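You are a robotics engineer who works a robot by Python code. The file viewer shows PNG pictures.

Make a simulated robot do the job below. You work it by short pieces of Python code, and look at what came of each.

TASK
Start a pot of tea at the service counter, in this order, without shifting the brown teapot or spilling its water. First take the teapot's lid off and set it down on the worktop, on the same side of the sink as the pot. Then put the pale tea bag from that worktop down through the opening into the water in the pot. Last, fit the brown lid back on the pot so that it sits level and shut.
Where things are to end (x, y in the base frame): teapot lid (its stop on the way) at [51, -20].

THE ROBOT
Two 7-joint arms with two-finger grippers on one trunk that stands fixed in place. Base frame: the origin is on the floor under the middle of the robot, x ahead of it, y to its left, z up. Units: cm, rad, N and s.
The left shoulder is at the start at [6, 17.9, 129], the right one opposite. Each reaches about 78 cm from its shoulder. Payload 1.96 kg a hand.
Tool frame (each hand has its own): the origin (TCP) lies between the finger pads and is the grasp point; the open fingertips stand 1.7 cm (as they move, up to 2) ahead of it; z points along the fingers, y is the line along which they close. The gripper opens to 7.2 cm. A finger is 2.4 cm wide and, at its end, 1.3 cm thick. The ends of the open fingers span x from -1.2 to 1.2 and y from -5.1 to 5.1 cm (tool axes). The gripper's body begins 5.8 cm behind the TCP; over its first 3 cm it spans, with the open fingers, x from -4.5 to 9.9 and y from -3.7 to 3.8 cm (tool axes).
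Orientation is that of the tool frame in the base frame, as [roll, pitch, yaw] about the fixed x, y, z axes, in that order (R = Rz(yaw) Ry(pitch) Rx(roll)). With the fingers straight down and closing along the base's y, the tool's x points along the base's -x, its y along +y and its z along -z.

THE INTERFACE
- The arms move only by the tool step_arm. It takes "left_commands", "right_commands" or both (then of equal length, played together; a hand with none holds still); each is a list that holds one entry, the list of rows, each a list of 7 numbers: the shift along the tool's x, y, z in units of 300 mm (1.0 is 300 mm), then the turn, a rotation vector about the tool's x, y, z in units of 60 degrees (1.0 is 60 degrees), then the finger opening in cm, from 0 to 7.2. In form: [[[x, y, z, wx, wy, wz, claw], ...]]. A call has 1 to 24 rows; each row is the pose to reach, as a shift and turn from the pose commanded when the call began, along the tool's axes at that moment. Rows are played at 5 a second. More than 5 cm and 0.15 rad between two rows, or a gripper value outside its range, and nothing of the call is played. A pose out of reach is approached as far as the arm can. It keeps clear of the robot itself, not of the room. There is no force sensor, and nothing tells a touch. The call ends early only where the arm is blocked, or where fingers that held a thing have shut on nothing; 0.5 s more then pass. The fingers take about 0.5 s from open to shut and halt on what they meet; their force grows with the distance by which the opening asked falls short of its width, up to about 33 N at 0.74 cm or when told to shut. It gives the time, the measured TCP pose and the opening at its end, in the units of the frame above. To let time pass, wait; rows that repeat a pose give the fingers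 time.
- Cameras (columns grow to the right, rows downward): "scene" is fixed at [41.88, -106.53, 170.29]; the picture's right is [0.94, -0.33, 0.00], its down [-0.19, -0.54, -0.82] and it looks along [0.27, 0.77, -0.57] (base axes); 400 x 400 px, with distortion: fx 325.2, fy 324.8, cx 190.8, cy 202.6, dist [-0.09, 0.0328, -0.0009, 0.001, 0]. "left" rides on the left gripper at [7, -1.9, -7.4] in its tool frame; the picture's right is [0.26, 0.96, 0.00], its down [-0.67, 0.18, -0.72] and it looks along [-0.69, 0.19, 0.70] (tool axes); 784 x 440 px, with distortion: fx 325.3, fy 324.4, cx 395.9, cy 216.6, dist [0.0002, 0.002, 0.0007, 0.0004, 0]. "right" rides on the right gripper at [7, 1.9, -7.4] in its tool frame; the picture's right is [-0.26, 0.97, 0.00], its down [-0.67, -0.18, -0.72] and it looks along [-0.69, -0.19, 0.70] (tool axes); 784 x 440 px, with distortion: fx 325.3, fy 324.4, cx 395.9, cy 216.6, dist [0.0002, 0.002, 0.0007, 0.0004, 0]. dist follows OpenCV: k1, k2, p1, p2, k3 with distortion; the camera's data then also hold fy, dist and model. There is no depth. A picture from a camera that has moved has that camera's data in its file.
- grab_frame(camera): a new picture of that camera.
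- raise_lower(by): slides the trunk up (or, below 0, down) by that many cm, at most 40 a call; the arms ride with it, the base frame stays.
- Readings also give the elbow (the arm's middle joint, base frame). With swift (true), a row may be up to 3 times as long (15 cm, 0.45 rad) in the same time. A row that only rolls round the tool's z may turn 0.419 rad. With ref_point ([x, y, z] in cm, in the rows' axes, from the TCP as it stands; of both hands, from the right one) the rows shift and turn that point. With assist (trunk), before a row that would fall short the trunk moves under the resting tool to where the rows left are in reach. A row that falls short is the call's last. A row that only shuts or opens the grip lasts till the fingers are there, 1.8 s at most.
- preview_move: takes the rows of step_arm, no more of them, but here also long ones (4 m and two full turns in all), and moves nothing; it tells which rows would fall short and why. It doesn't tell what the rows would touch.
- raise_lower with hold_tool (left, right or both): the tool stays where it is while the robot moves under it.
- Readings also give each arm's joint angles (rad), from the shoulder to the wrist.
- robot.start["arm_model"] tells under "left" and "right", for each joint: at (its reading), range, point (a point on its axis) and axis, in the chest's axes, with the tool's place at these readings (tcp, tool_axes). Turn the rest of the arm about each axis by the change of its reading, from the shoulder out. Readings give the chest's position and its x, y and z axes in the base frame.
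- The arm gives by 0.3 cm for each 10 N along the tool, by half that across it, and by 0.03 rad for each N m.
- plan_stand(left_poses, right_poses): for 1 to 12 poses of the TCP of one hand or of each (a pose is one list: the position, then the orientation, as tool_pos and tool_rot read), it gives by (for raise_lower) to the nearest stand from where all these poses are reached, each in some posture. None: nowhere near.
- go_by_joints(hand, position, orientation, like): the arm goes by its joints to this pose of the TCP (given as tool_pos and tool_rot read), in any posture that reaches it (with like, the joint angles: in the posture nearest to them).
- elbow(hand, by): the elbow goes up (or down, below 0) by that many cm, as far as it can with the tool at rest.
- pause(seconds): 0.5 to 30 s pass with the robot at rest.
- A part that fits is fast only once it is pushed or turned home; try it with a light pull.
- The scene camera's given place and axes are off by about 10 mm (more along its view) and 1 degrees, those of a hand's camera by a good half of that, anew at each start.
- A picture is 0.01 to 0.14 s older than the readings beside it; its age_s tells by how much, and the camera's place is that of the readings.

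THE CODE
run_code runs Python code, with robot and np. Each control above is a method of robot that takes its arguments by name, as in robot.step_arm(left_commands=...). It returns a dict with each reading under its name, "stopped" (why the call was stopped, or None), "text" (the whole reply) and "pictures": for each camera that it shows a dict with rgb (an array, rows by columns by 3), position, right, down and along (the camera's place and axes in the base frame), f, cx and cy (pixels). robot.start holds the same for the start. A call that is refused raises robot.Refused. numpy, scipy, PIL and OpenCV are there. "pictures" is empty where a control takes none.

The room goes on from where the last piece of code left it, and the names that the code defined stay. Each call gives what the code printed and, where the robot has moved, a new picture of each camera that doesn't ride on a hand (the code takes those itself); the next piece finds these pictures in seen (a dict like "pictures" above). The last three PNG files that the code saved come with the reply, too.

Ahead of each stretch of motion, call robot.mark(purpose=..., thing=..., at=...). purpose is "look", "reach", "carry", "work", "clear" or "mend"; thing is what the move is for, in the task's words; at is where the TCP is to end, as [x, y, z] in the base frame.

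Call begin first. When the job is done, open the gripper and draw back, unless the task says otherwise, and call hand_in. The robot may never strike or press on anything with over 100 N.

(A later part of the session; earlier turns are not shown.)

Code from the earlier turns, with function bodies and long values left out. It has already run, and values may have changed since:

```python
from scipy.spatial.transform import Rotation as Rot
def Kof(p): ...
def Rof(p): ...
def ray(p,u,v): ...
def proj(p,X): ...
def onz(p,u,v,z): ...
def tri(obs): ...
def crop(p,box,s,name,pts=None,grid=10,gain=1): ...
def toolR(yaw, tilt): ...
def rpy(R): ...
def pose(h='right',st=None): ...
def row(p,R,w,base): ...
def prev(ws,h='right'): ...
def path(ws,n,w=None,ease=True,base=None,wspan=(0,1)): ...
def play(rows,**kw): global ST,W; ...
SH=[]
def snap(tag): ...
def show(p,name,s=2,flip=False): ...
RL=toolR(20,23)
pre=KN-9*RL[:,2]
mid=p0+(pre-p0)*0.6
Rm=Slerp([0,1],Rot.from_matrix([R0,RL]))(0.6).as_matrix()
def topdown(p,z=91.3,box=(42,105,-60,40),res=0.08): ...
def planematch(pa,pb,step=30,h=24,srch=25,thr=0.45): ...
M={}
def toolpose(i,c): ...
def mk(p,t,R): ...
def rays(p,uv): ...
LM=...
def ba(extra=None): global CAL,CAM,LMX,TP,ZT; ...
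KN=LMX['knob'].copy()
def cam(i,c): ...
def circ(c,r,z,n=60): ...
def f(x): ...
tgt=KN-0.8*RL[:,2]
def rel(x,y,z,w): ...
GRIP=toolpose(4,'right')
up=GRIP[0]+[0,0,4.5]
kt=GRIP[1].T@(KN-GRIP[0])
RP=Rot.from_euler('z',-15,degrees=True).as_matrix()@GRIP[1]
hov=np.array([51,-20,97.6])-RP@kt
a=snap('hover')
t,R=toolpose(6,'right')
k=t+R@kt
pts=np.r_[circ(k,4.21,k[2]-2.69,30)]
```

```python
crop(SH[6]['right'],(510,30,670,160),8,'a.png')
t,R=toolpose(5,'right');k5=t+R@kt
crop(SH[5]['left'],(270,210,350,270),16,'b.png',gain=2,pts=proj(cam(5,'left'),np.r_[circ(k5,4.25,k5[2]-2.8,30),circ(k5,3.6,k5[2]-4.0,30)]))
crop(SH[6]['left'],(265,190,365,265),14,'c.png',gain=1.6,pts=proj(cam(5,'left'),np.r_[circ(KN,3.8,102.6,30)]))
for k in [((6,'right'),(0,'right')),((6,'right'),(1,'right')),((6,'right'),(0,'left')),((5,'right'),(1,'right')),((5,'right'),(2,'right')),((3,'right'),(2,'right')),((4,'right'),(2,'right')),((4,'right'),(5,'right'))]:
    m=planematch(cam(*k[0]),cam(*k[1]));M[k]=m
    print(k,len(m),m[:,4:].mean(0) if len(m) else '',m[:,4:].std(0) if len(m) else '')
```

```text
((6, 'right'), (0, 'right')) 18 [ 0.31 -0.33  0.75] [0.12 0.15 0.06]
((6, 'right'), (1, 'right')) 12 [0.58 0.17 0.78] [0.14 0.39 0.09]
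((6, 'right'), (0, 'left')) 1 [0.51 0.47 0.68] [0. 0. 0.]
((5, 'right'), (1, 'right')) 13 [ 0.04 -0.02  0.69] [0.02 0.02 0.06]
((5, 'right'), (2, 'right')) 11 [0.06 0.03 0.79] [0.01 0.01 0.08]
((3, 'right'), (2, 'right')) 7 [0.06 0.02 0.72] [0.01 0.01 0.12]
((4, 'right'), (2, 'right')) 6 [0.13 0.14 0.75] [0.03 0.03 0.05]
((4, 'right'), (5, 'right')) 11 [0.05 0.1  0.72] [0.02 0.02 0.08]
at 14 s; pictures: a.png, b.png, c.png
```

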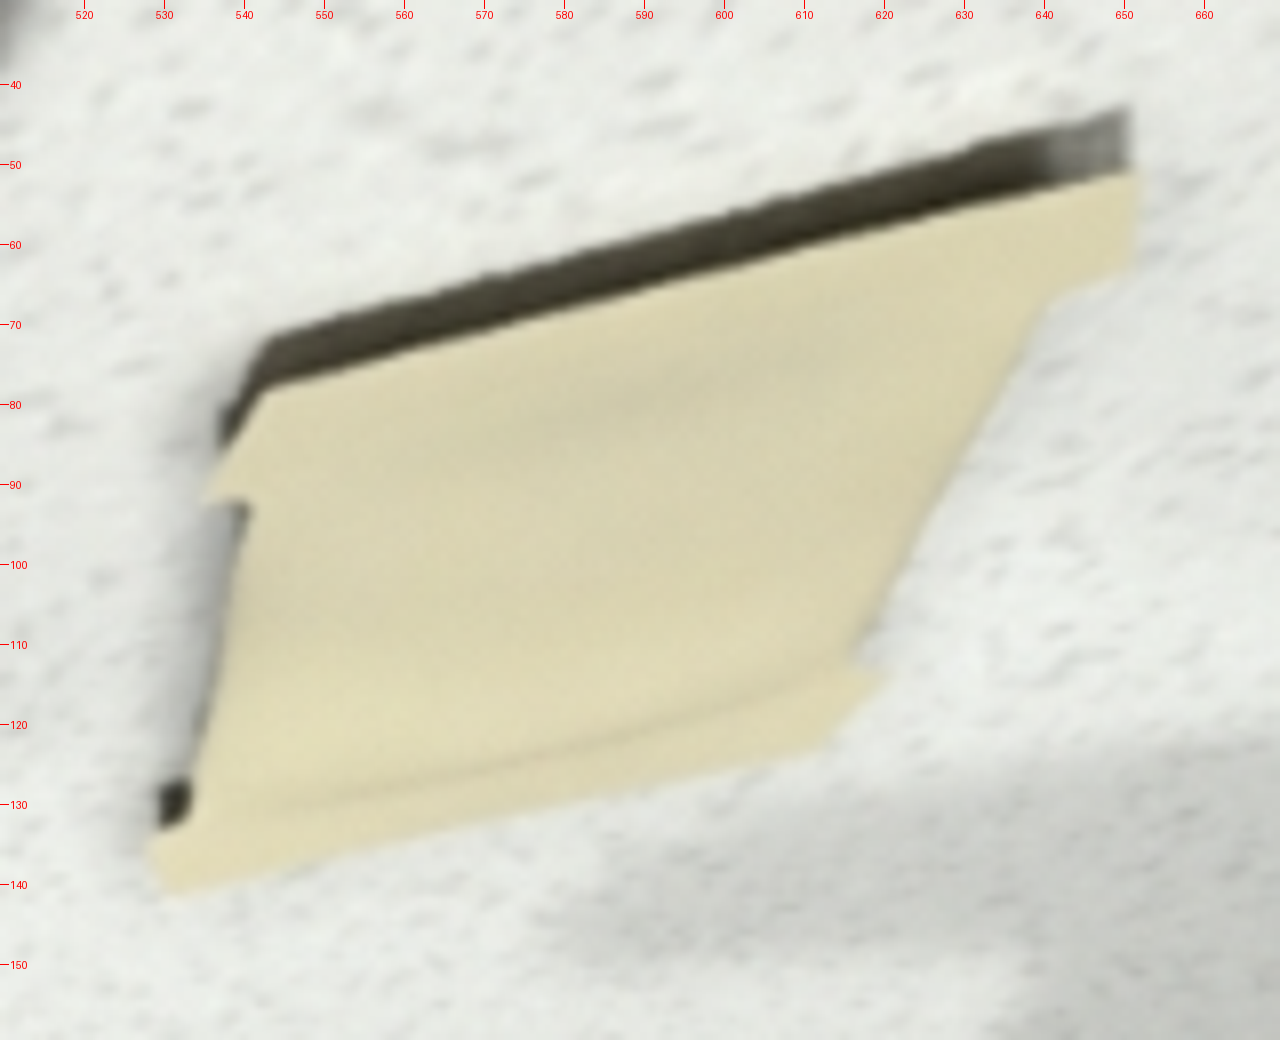

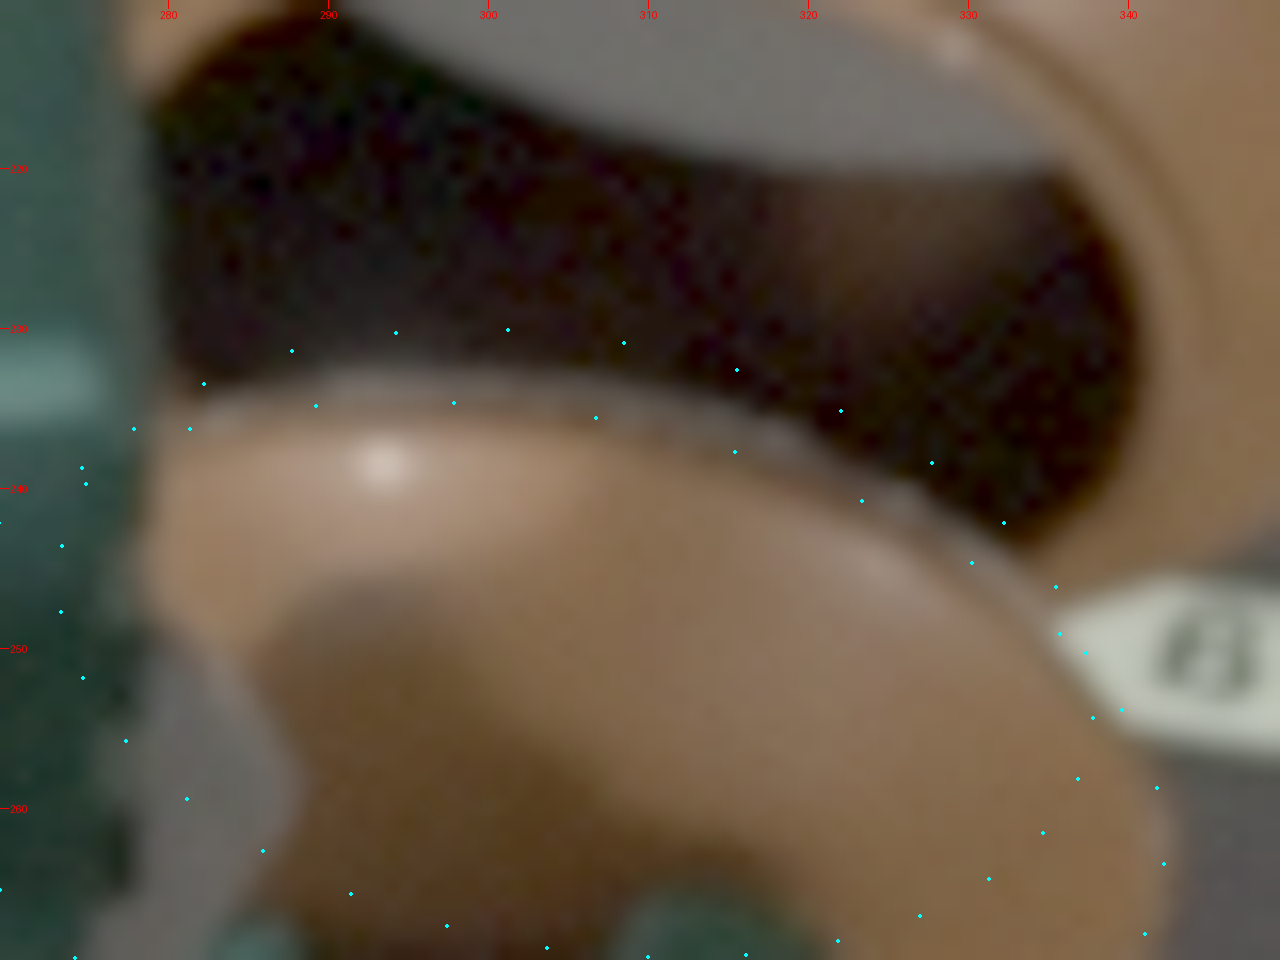

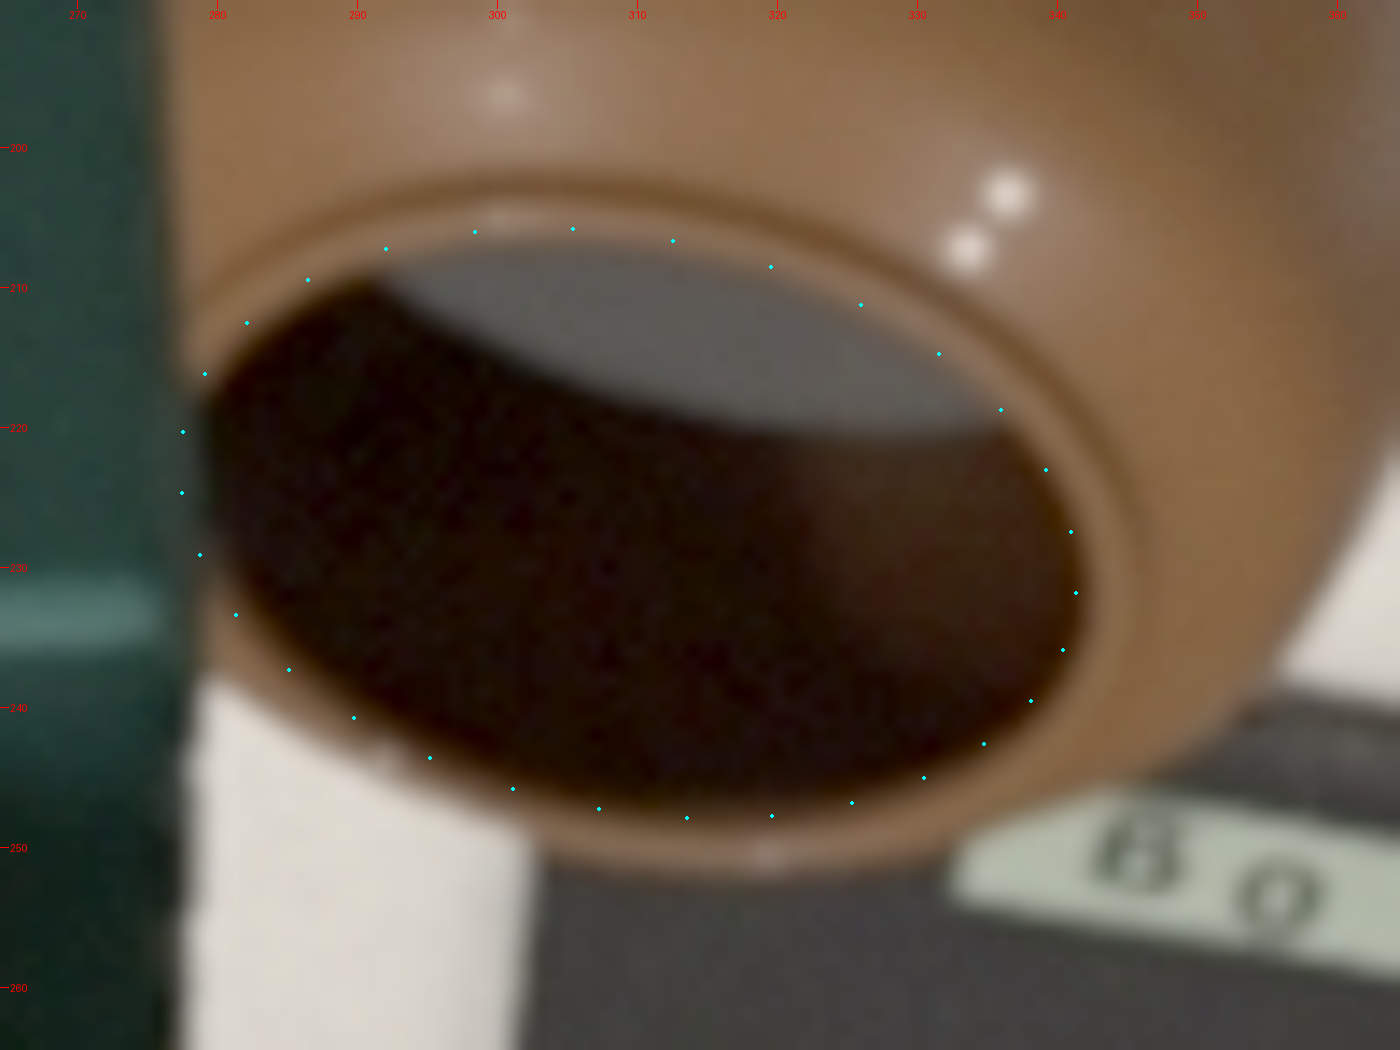

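```python
LM['knob'][(3,'right')]=(387,175.8)
LM['red'][(3,'right')]=(541,221.7);LM['red'][(4,'right')]=(538.8,222.8)
LM['b1']={(0,'left'):(151,81),(0,'right'):(455.5,133),(6,'right'):(542.5,78)}
LM['b2']={(0,'left'):(193,86.5),(0,'right'):(491.5,122),(6,'right'):(651.8,50.5)}
LM['b3']={(0,'left'):(166.5,123),(0,'right'):(464,165),(6,'right'):(530.5,142),(1,'right'):(281,46.5)}
LM['b4']={(0,'left'):(206,127.5),(6,'right'):(611.5,123),(1,'right'):(326,37)}
ba()
for i in (3,4,6): print(i,TP[(i,'right')][0],toolpose(i,'right')[0])
```

```text
rms 0.27190513728774235 R [-0.49  0.47 -0.13] [0.1  0.04 0.16] [-0.1  -0.01 -0.34] L [-0.06  0.18  0.41] [-0.21  0.09 -0.32] z 90.93287177566282 0.17386535967863606 fing [ 0.89  2.52 -5.04  0.79  2.9  -2.05] [ 0.09  0.23 -0.52  0.42 -0.1  -0.68  0.31 -0.6   0.61  0.19  0.06 -0.44
 -0.47 -0.5   0.09 -0.13 -0.24  0.6   0.76 -0.22  0.66  0.33 -0.78  0.68]
{'knob': array([ 62.48,   8.3 , 105.47]), 'sugar': array([67.02, 31.12, 99.92]), 'spout': array([ 64.32,  20.56, 102.28]), 'red': array([92.05, 32.66, 96.8 ]), 'mtop': array([ 92.19,  37.45, 110.05]), 'mbot': array([91.68, 36.86, 91.44]), 'disp': array([80.01, 18.25, 92.59]), 'b1': array([ 54.56, -12.6 ,  91.35]), 'b2': array([54.05, -8.01, 91.38]), 'b3': array([ 60.03, -11.98,  91.46]), 'b4': array([59.51, -7.36, 91.39])} [0.16 0.05 0.17]
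3 [ 62.07   7.89 106.47] [ 62.06   7.9  106.49]
4 [ 61.99   8.18 106.12] [ 62.01   8.17 106.12]
6 [ 50.55 -20.33  98.16] [ 50.57 -20.33  98.14]
at 14 s; pictures: none, as the robot has not moved
```

```python
KN=LMX['knob'].copy();GRIP=TP[(4,'right')];kt=GRIP[1].T@(KN-GRIP[0]);print(kt)
b=TP[(6,'right')]
dn=np.array([51,-20,94.55])-b[1]@kt;print(dn,dn-b[0])
play(path([(dn,b[1])],6,base=b));a=snap('down')
t,R=toolpose(7,'right');k=t+R@kt;print(t,k)
show(a['right'],'a.png',flip=True)
crop(a['left'],(0,0,220,140),7,'b.png',gain=1.5)
crop(a['scene'],(105,210,165,270),14,'c.png',gain=1.3)
```

```text
[-0.2  -0.06  0.8 ]
[ 50.5  -19.99  95.2 ] [-0.05  0.34 -2.96]
t 15.5 [50.52, -19.6, 95.39] [-3.141, 0.411, -3.054] w 2.0 stopped None chest [0.37, -0.03, 129.01]
[ 50.56 -19.66  95.4 ] [ 51.06 -19.67  94.75]
at 16 s; pictures: scene, a.png, b.png, c.png
```

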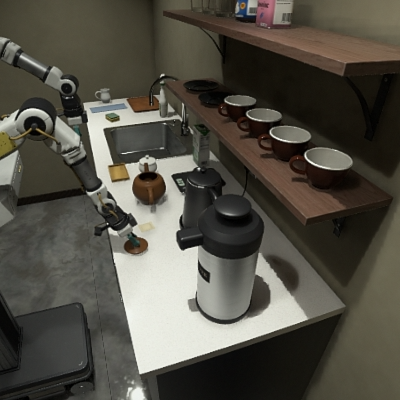

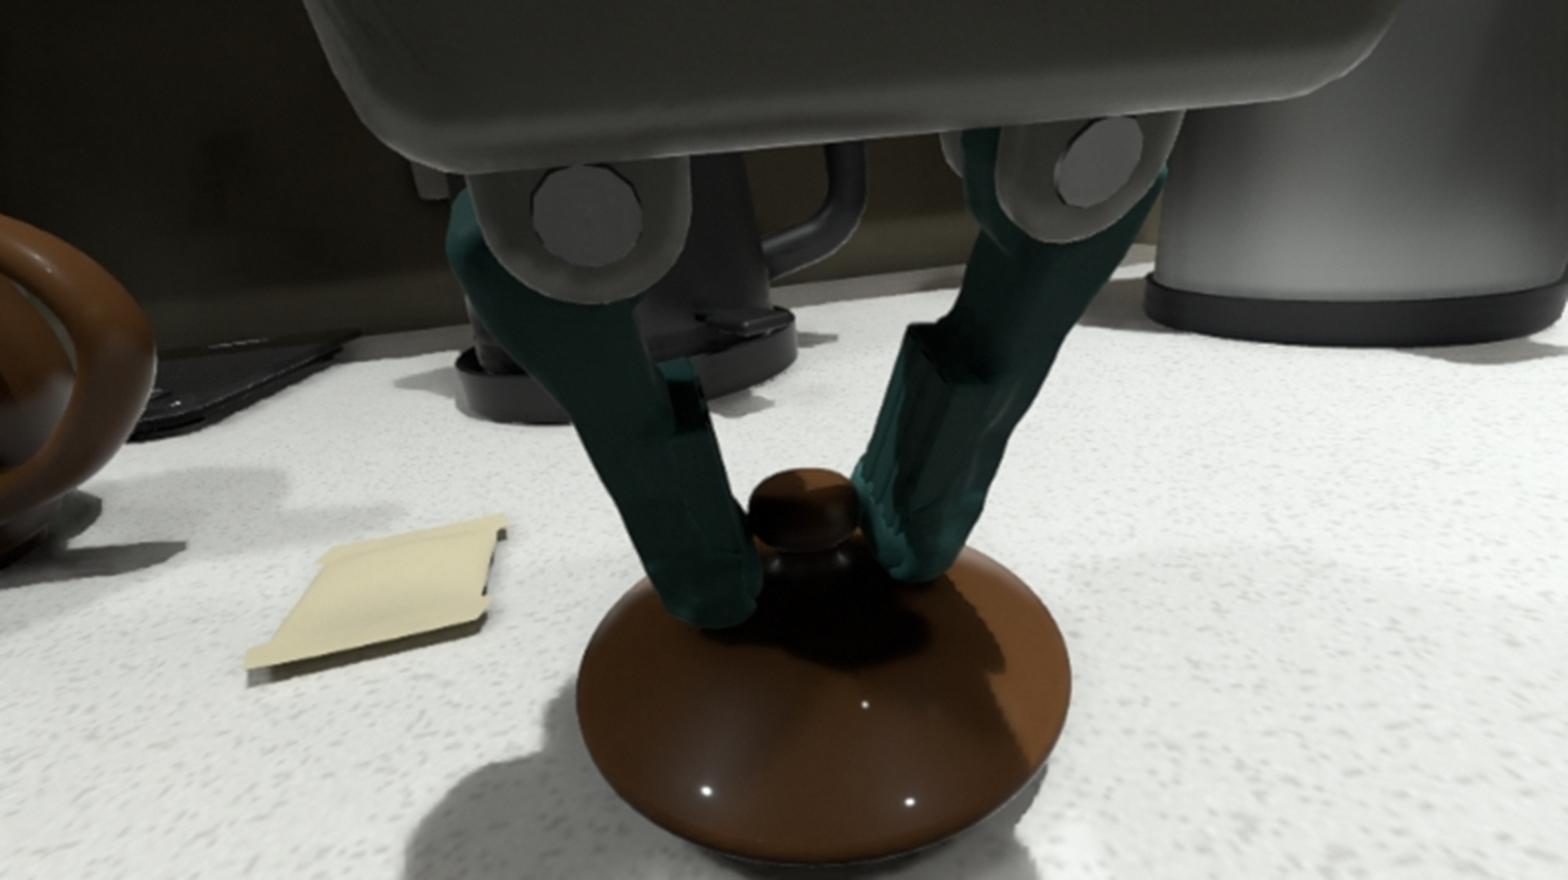

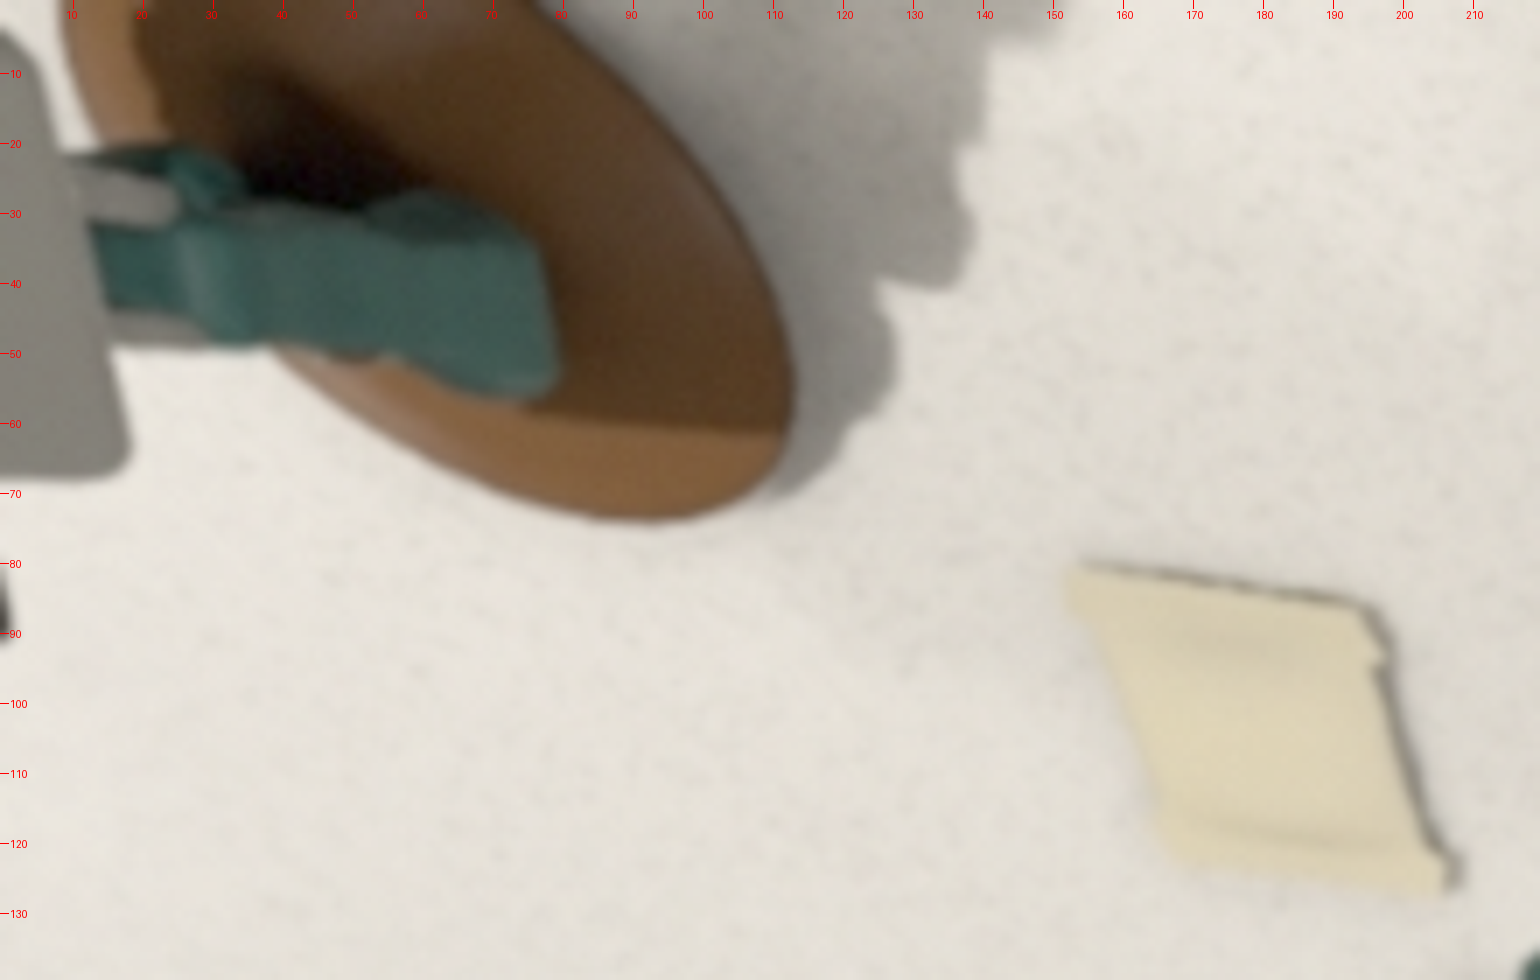

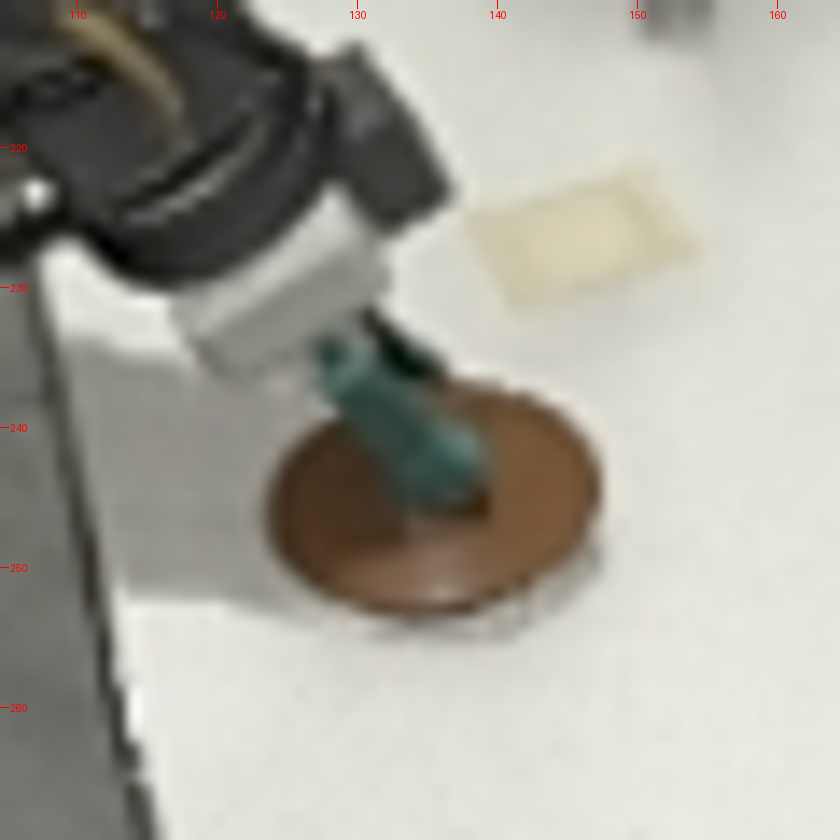

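```python
BC=np.mean([LMX[k] for k in('b1','b2','b3','b4')],0);ax=(LMX['b3']+LMX['b4']-LMX['b1']-LMX['b2'])/2
yaw=np.degrees(np.arctan2(ax[1],ax[0]));ax=ax/np.linalg.norm(ax);print(BC,yaw)
RB=toolR(yaw,3)
gb=BC+0.3*ax;gb[2]=93.05
b=toolpose(7,'right')
print(prev([(gb+[0,0,3.2],RB),(gb,RB),(gb+[0,0,6],RB),([62,8,110],toolR(24,48)),([62,8,105],toolR(24,48))]))
robot.mark(purpose='clear',thing='teapot lid',at=[50.7,-19.6,98.8])
play([row(b[0]+[0,0,-.12],b[1],0,b),row(b[0]+[0,0,-.12],b[1],2.4,b),row(b[0]+[0,0,-.1],b[1],3.4,b),row(b[0]+[0,0,.4],b[1],4.0,b),row(b[0]+[0,0,1.8],b[1],4.4,b),row(b[0]+[.2,0.1,3.4],b[1],4.8,b)]);a=snap('released')
robot.mark(purpose='reach',thing='pale tea bag',at=[float(v) for v in gb])
play(path([([55,-13.5,99],toolR(yaw,10)),(gb+[0,0,3.2],RB)],8,w=6.0,base=toolpose(8,'right')));c=snap('prebag')
show(a['right'],'a.png',flip=True);show(c['right'],'b.png',flip=True)
crop(c['left'],(0,0,260,160),6,'c.png',gain=1.2)
```

```text
[57.04 -9.99 91.4 ] 6.615776025917416
every row is in reach
t 18.2 [50.78, -19.65, 98.85] [-3.139, 0.411, -3.054] w 4.85 stopped None chest [0.34, -0.02, 129.01]
t 20.4 [57.11, -9.72, 95.99] [-3.136, 0.053, -3.029] w 6.16 stopped None chest [0.39, 0.01, 128.97]
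at 20 s; pictures: scene, a.png, b.png, c.png
```

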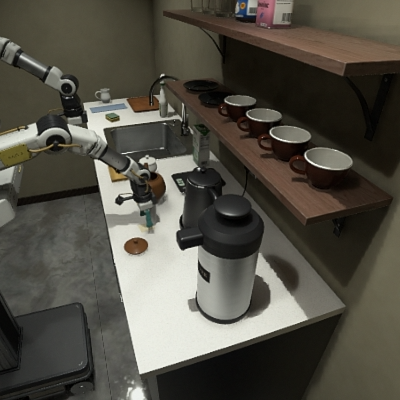

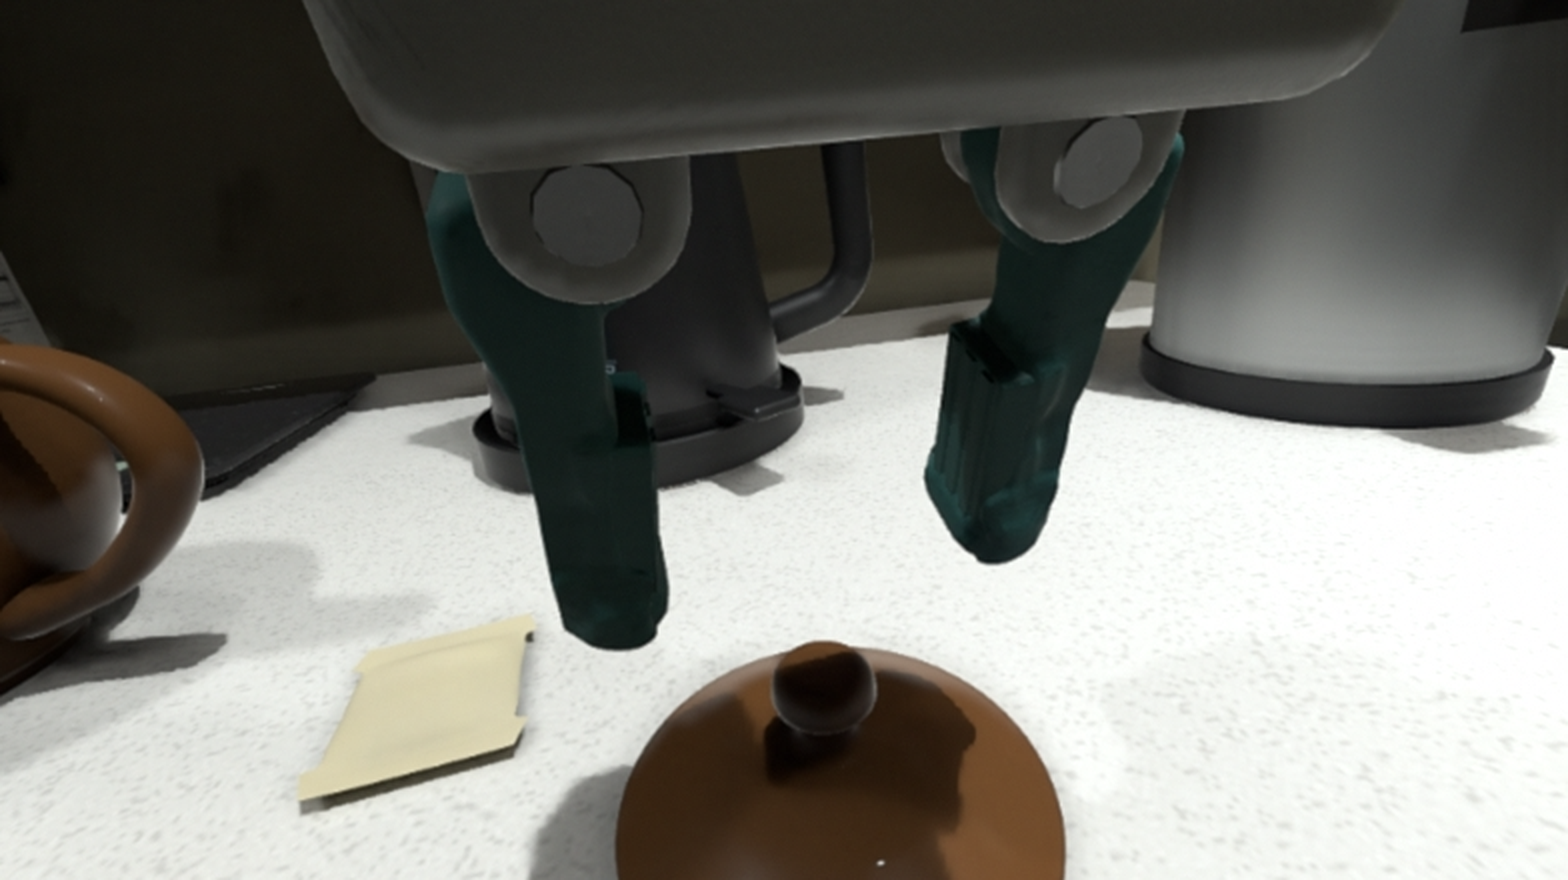

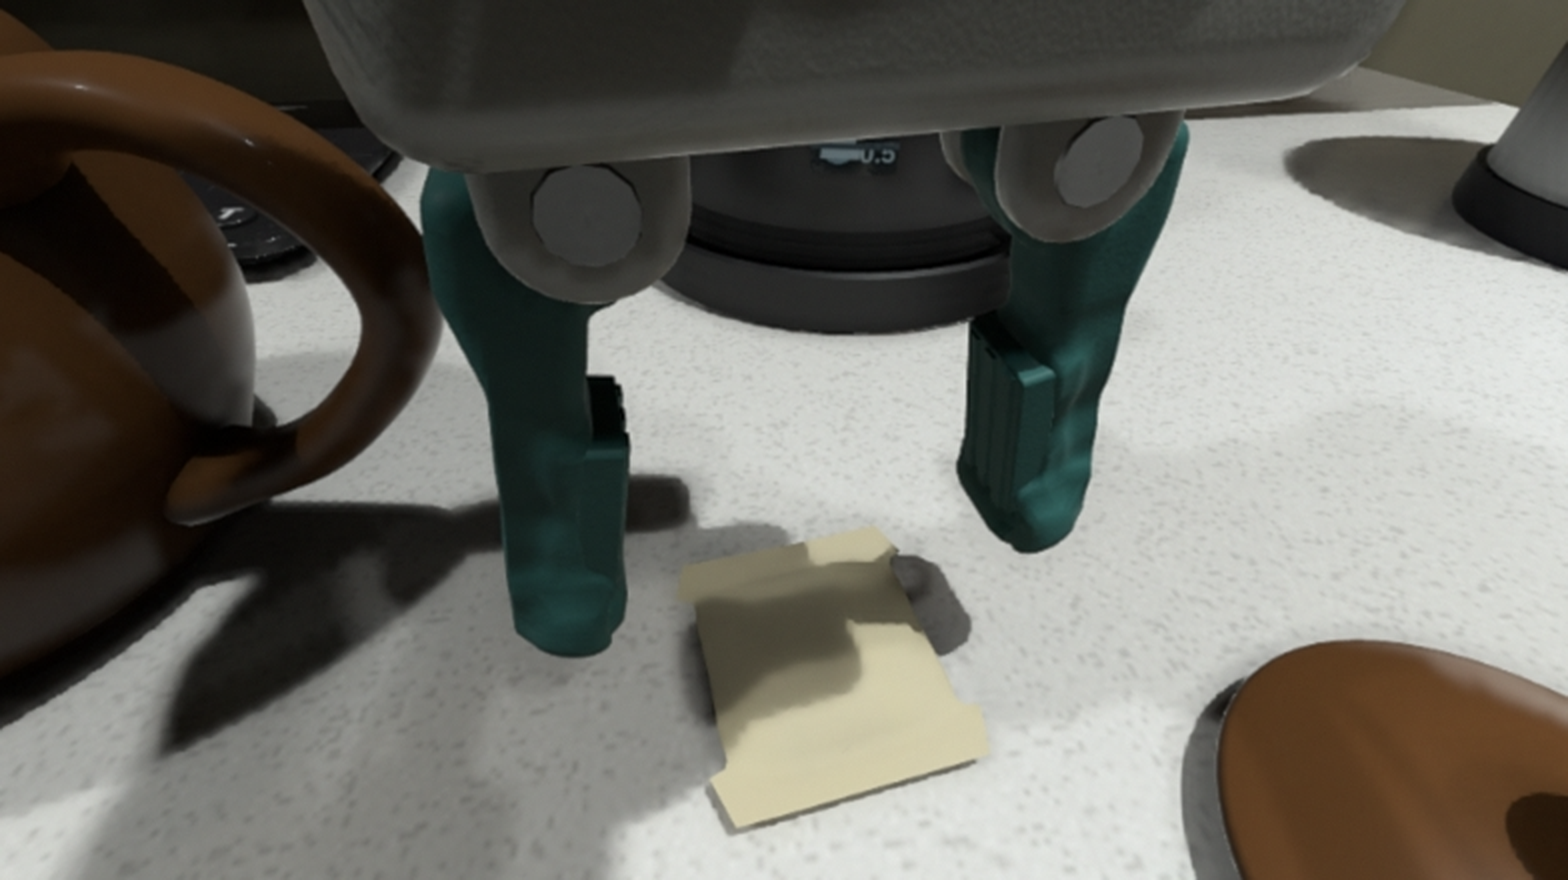

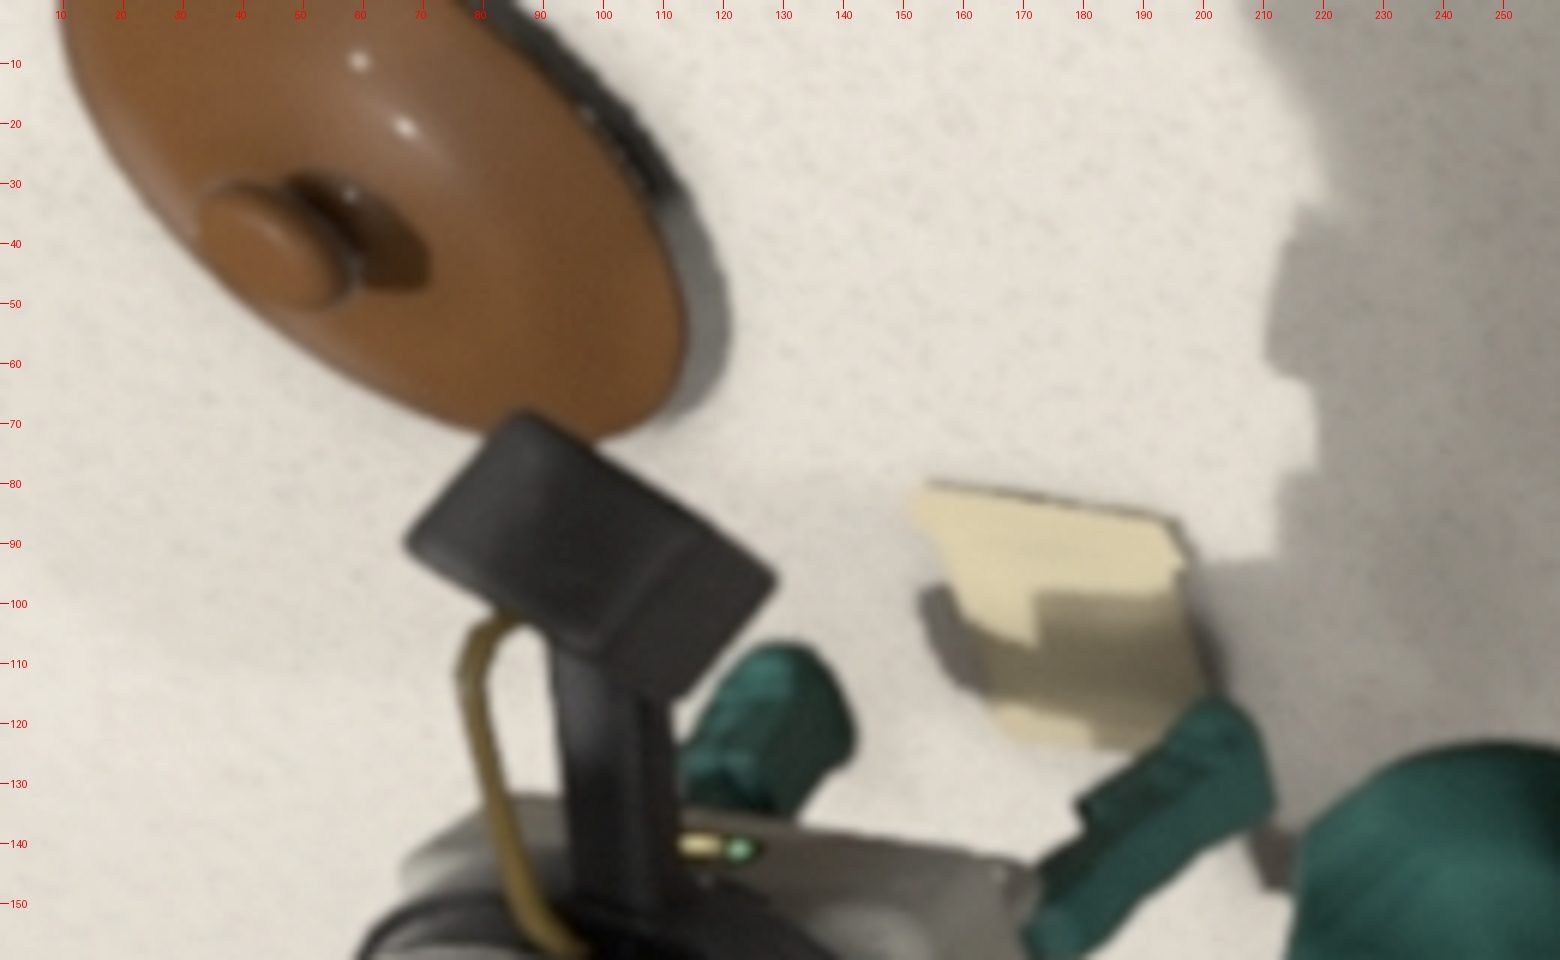

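```python
def comp(C,b,t): return (C[0]+C[1]@b[1].T@(t[0]-b[0]),C[1]@b[1].T@t[1])
C=TP[(0,'right')];I3=(np.zeros(3),np.eye(3));b7=toolpose(7,'right')
chain=[(SH[0]['pose'],(mid,Rm)),(SH[1]['pose'],(pre,RL)),(TP[(2,'right')],(tgt,RL)),(I3,(np.array([0,.24,.28]),np.eye(3))),(GRIP,(GRIP[0]+[0,0,4.5],GRIP[1])),(toolpose(5,'right'),(hov,RP)),(TP[(6,'right')],(dn,TP[(6,'right')][1])),(b7,(b7[0]+[.2,.1,3.4],b7[1])),(toolpose(8,'right'),(gb+[0,0,3.2],RB))]
for i,(b,t) in enumerate(chain):
    C=comp(C,b,t);m=toolpose(i+1,'right');print(i+1,C[0],m[0]-C[0],Rot.from_matrix(m[1]@C[1].T).as_rotvec()*57.3)
c9=cam(9,'right')
print('handle',tri([(c9,783-221,439-160),(cam(8,'right'),783-102,439-236),(cam(1,'right'),367,95)]))
crop(SH[9]['right'],(220,0,560,220),4,'a.png',pts=proj(c9,[LMX[k] for k in('b1','b2','b3','b4')]))
print('lid knob',tri([(cam(9,'left'),45,40.5),(cam(8,'right'),783-412,439-344)]))
```

```text
1 [ 50.23  -2.38 116.99] [ 0.04 -0.2  -0.17] [-0.28 -0.21  0.08]
2 [ 59.3    7.22 113.83] [ 0.13  0.15 -0.04] [0.1  0.3  0.15]
3 [ 61.98   8.02 106.31] [ 0.08 -0.12  0.18] [-0.17  0.11  0.21]
4 [ 62.01   8.28 106.05] [ 0.   -0.12  0.08] [0.18 0.06 0.11]
5 [ 62.     8.3  110.55] [-0.01  0.08  0.11] [0.17 0.16 0.15]
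6 [ 50.58 -20.09  98.15] [-0.01 -0.24 -0.02] [0.18 0.07 0.06]
7 [ 50.53 -19.76  95.19] [0.03 0.1  0.21] [ 0.22 -0.12  0.17]
8 [ 50.74 -19.65  98.59] [ 0.01 -0.01  0.29] [ 0.14 -0.12  0.07]
9 [57.34 -9.96 95.92] [-0.19  0.21  0.03] [-0.18 -0.16 -0.07]
handle (array([61.69, -3.67, 97.07]), [array([-2.8,  7.3]), array([-2.,  0.]), array([ 1.9, -3.3])])
lid knob (array([ 51.13, -19.65,  94.46]), [array([ 0., -0.]), array([-0. ,  0.1])])
at 20 s; pictures: a.png
```

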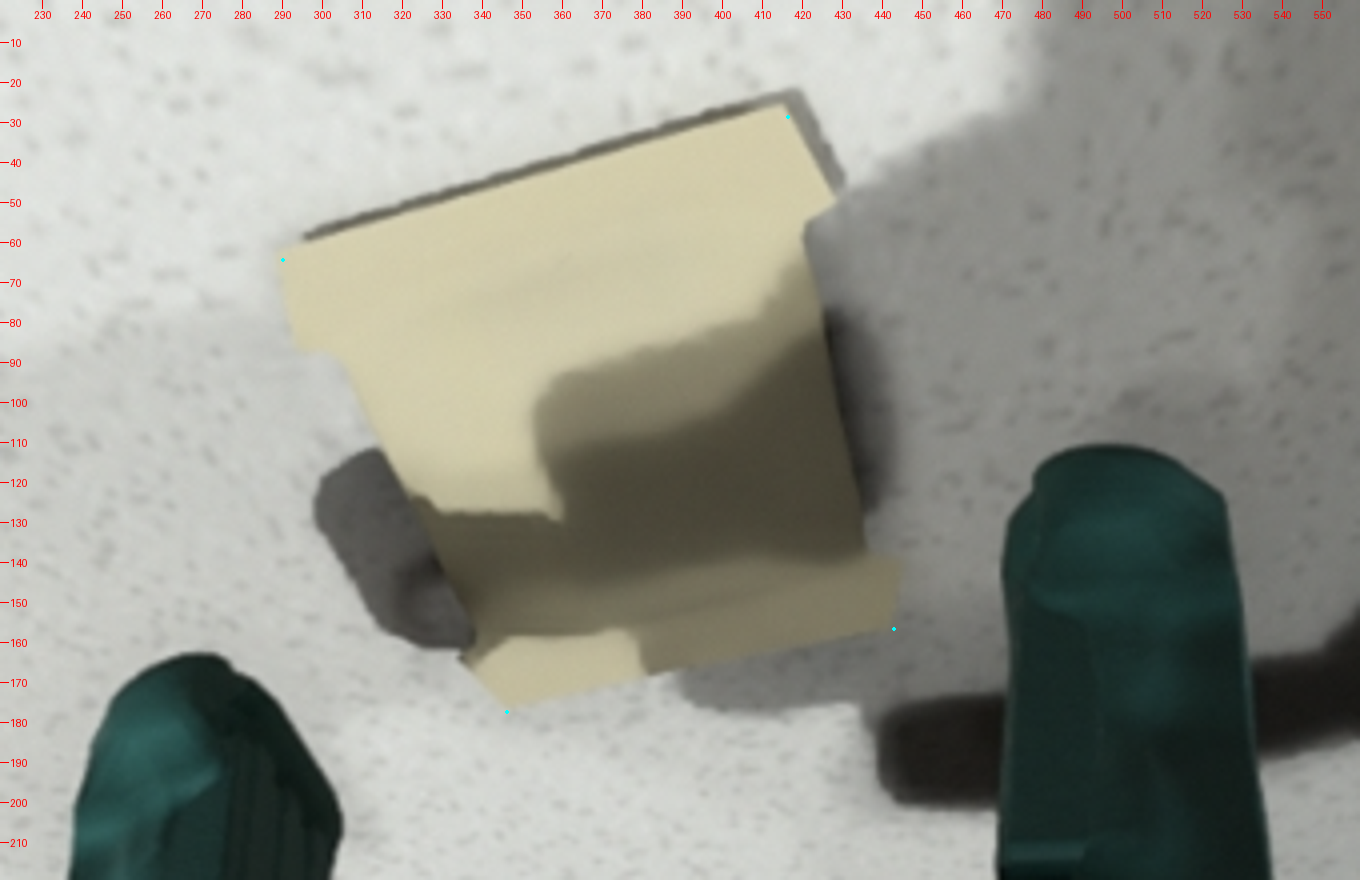

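```python
_play=play
def play(rows,**kw):
    global C
    r=_play(rows,**kw);q=np.array(rows[-1])
    C=(C[0]+C[1]@q[:3]*30,C[1]@Rot.from_rotvec(q[3:6]*np.pi/3).as_matrix());print('cmd',C[0]);return r
robot.mark(purpose='reach',thing='pale tea bag',at=[57.3,-9.95,92.9])
gb[2]=92.9
play(path([(gb,RB)],6,w=5.3,base=C));a=snap('atbag')
t,R=toolpose(10,'right');print(t,R.T@(BC-t))
crop(a['right'],(220,50,560,290),4,'a.png',pts=proj(cam(10,'right'),[LMX[k] for k in('b1','b2','b3','b4')]),gain=1.3)
if abs((R.T@(BC-t))[1])<0.4 and t[2]<93.15:
    play([rel(0,0,0,4.6),rel(0,0,0,3.6)]);a=snap('baggrip')
    crop(a['right'],(220,50,560,290),4,'b.png',gain=1.3)
crop(a['left'],(100,50,260,160),8,'c.png',gain=1.2)
```

```text
t 22.1 [57.31, -9.92, 92.86] [3.14, 0.053, -3.028] w 5.3 stopped None chest [0.2, -0.07, 128.95]
cmd [57.34 -9.95 92.9 ]
[57.3  -9.94 92.87] [ 0.34 -0.02  1.46]
t 23.4 [57.31, -9.9, 92.91] [3.141, 0.053, -3.028] w 3.43 stopped None chest [0.22, -0.07, 128.95]
cmd [57.34 -9.95 92.9 ]
at 23 s; pictures: scene, a.png, b.png, c.png
```

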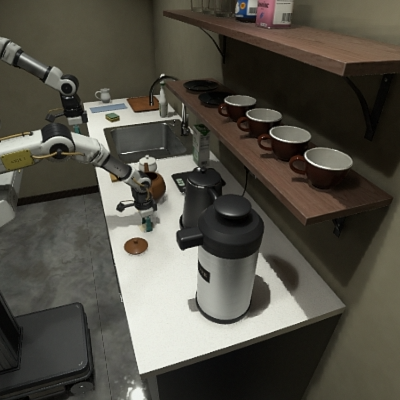

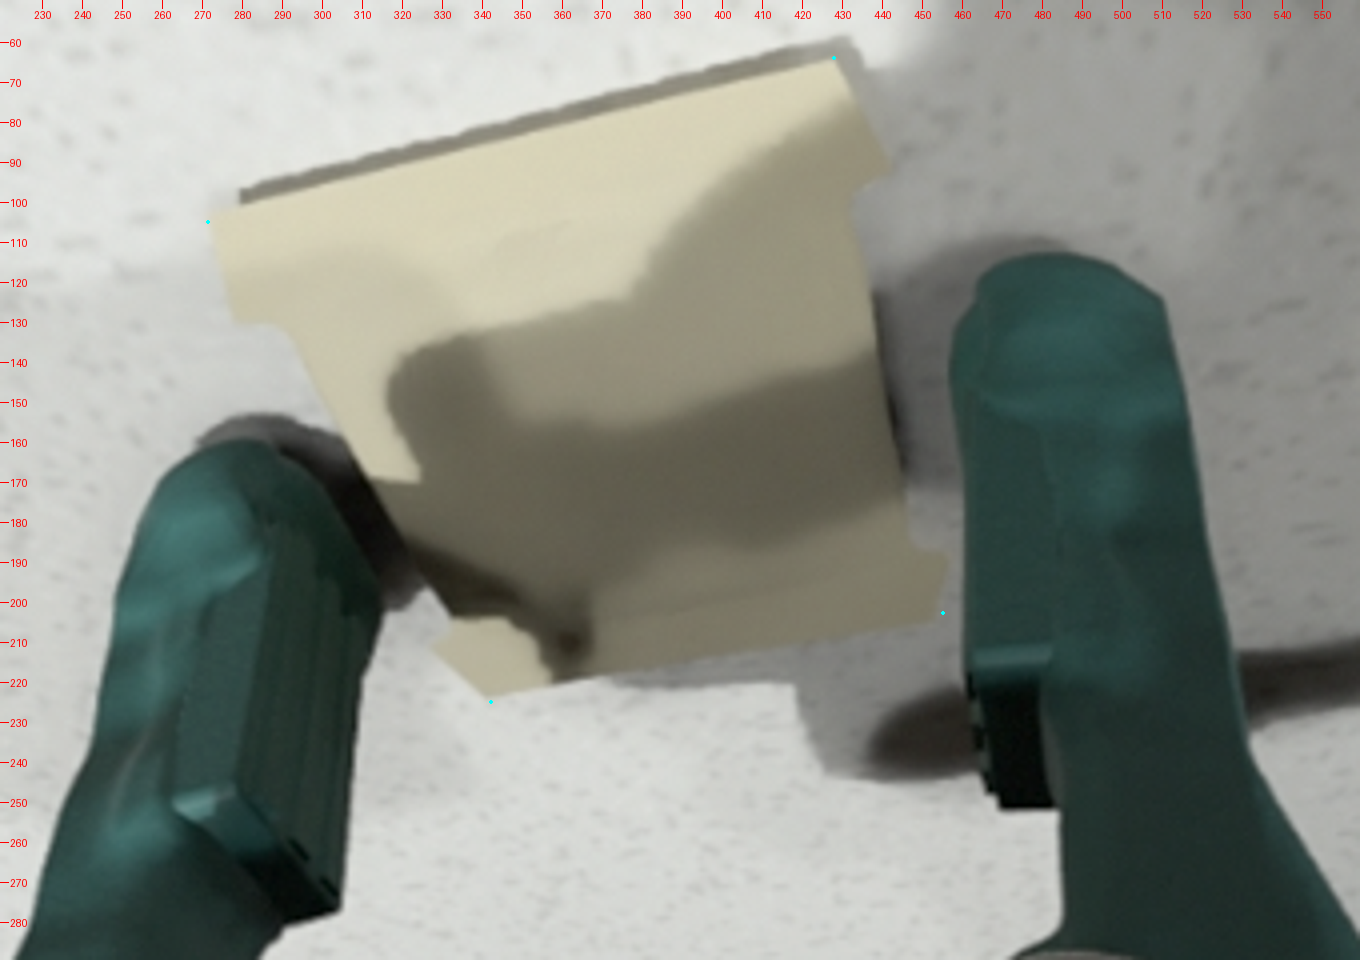

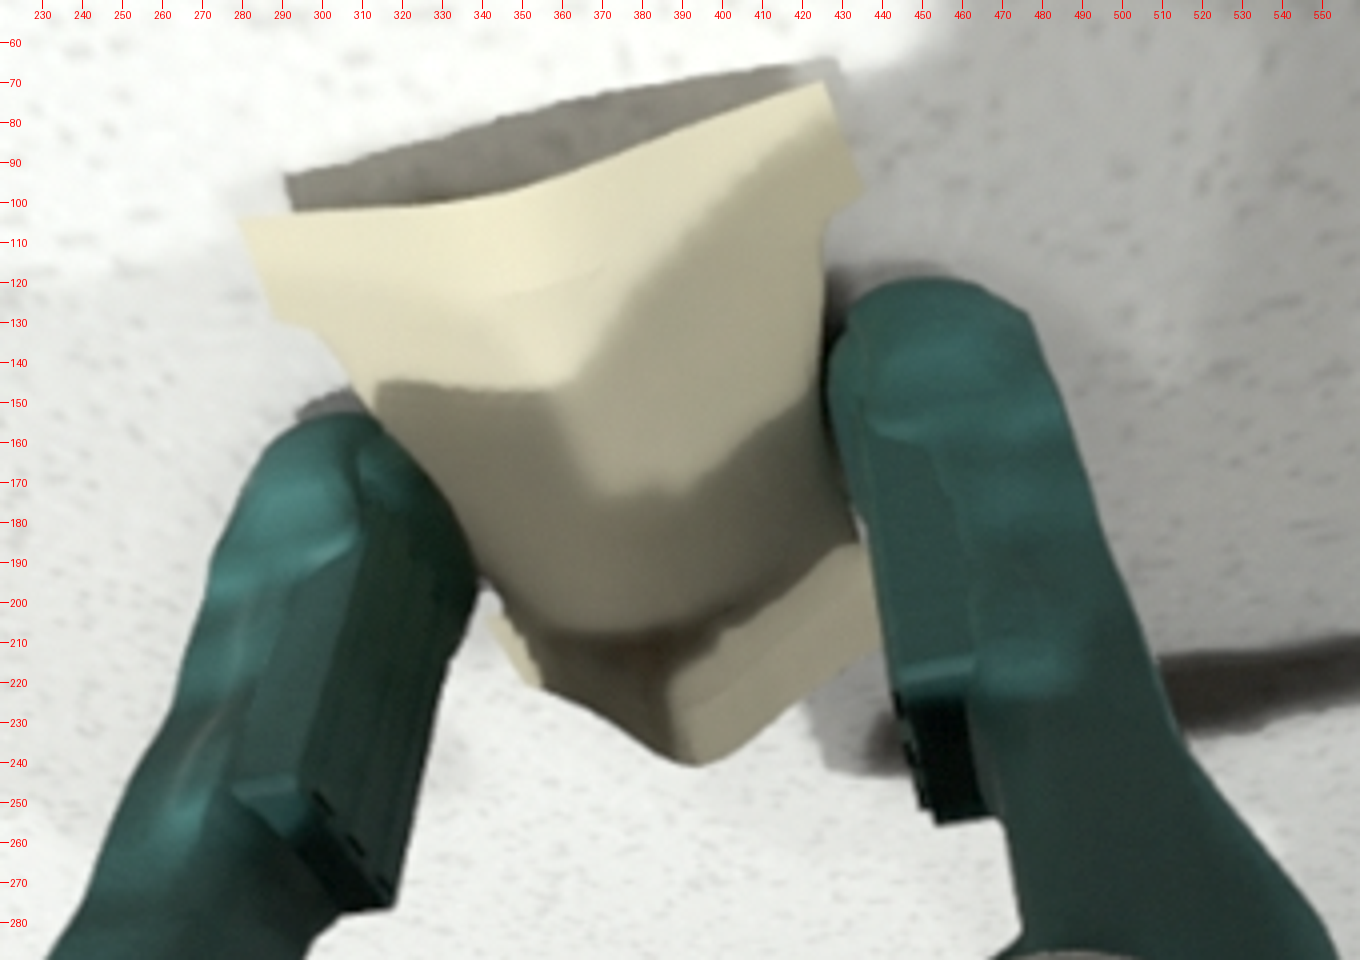

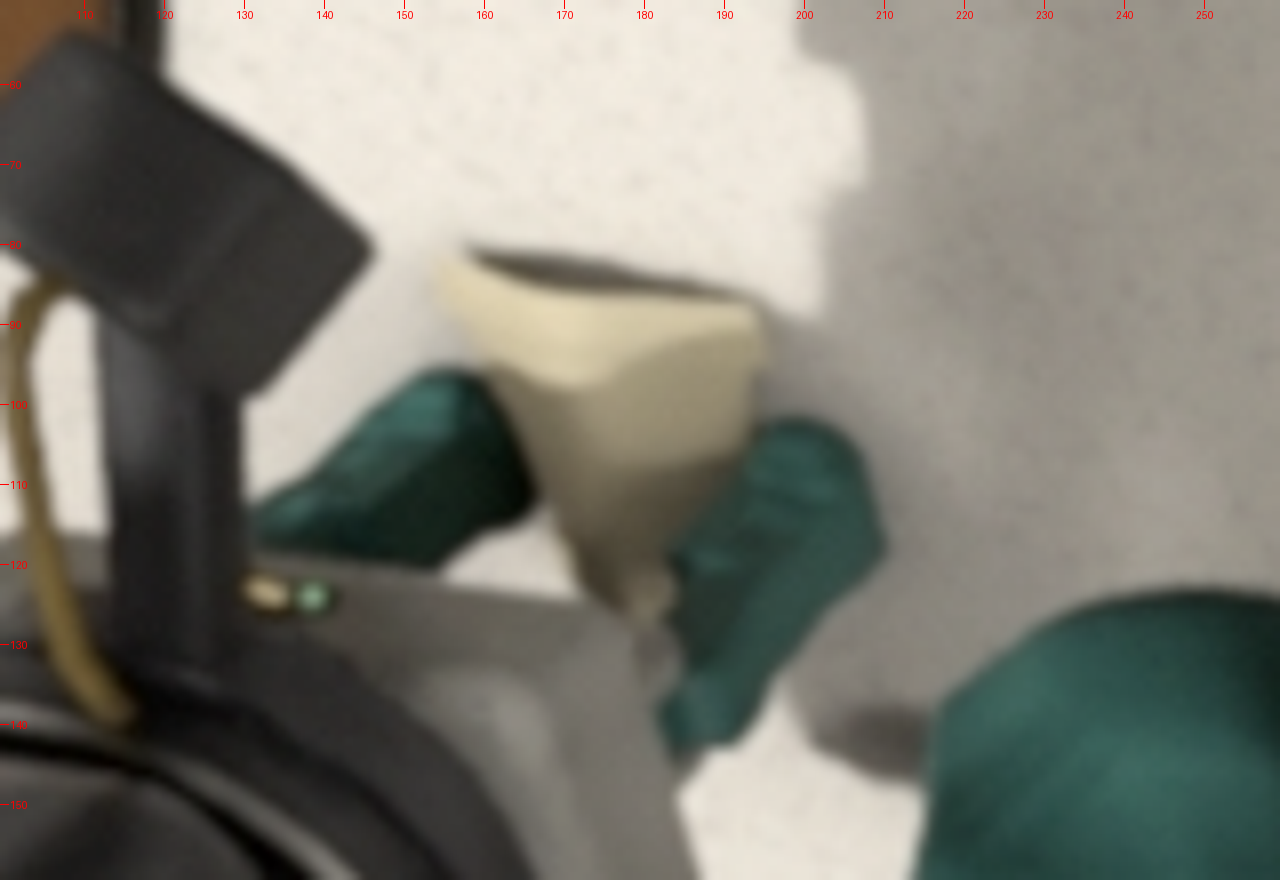

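```python
play([rel(0,0,0,2.4),rel(0,0,0,1.3)]);a=snap('baggrip2')
crop(a['right'],(220,50,560,290),4,'b.png',gain=1.3)
crop(a['left'],(100,50,260,160),8,'c.png',gain=1.2)
```

```text
t 25.2 [57.3, -9.95, 92.84] [-3.139, 0.057, -3.029] w 1.33 stopped None chest [0.23, -0.08, 128.95]
cmd [57.34 -9.95 92.9 ]
at 25 s; pictures: scene, b.png, c.png
```

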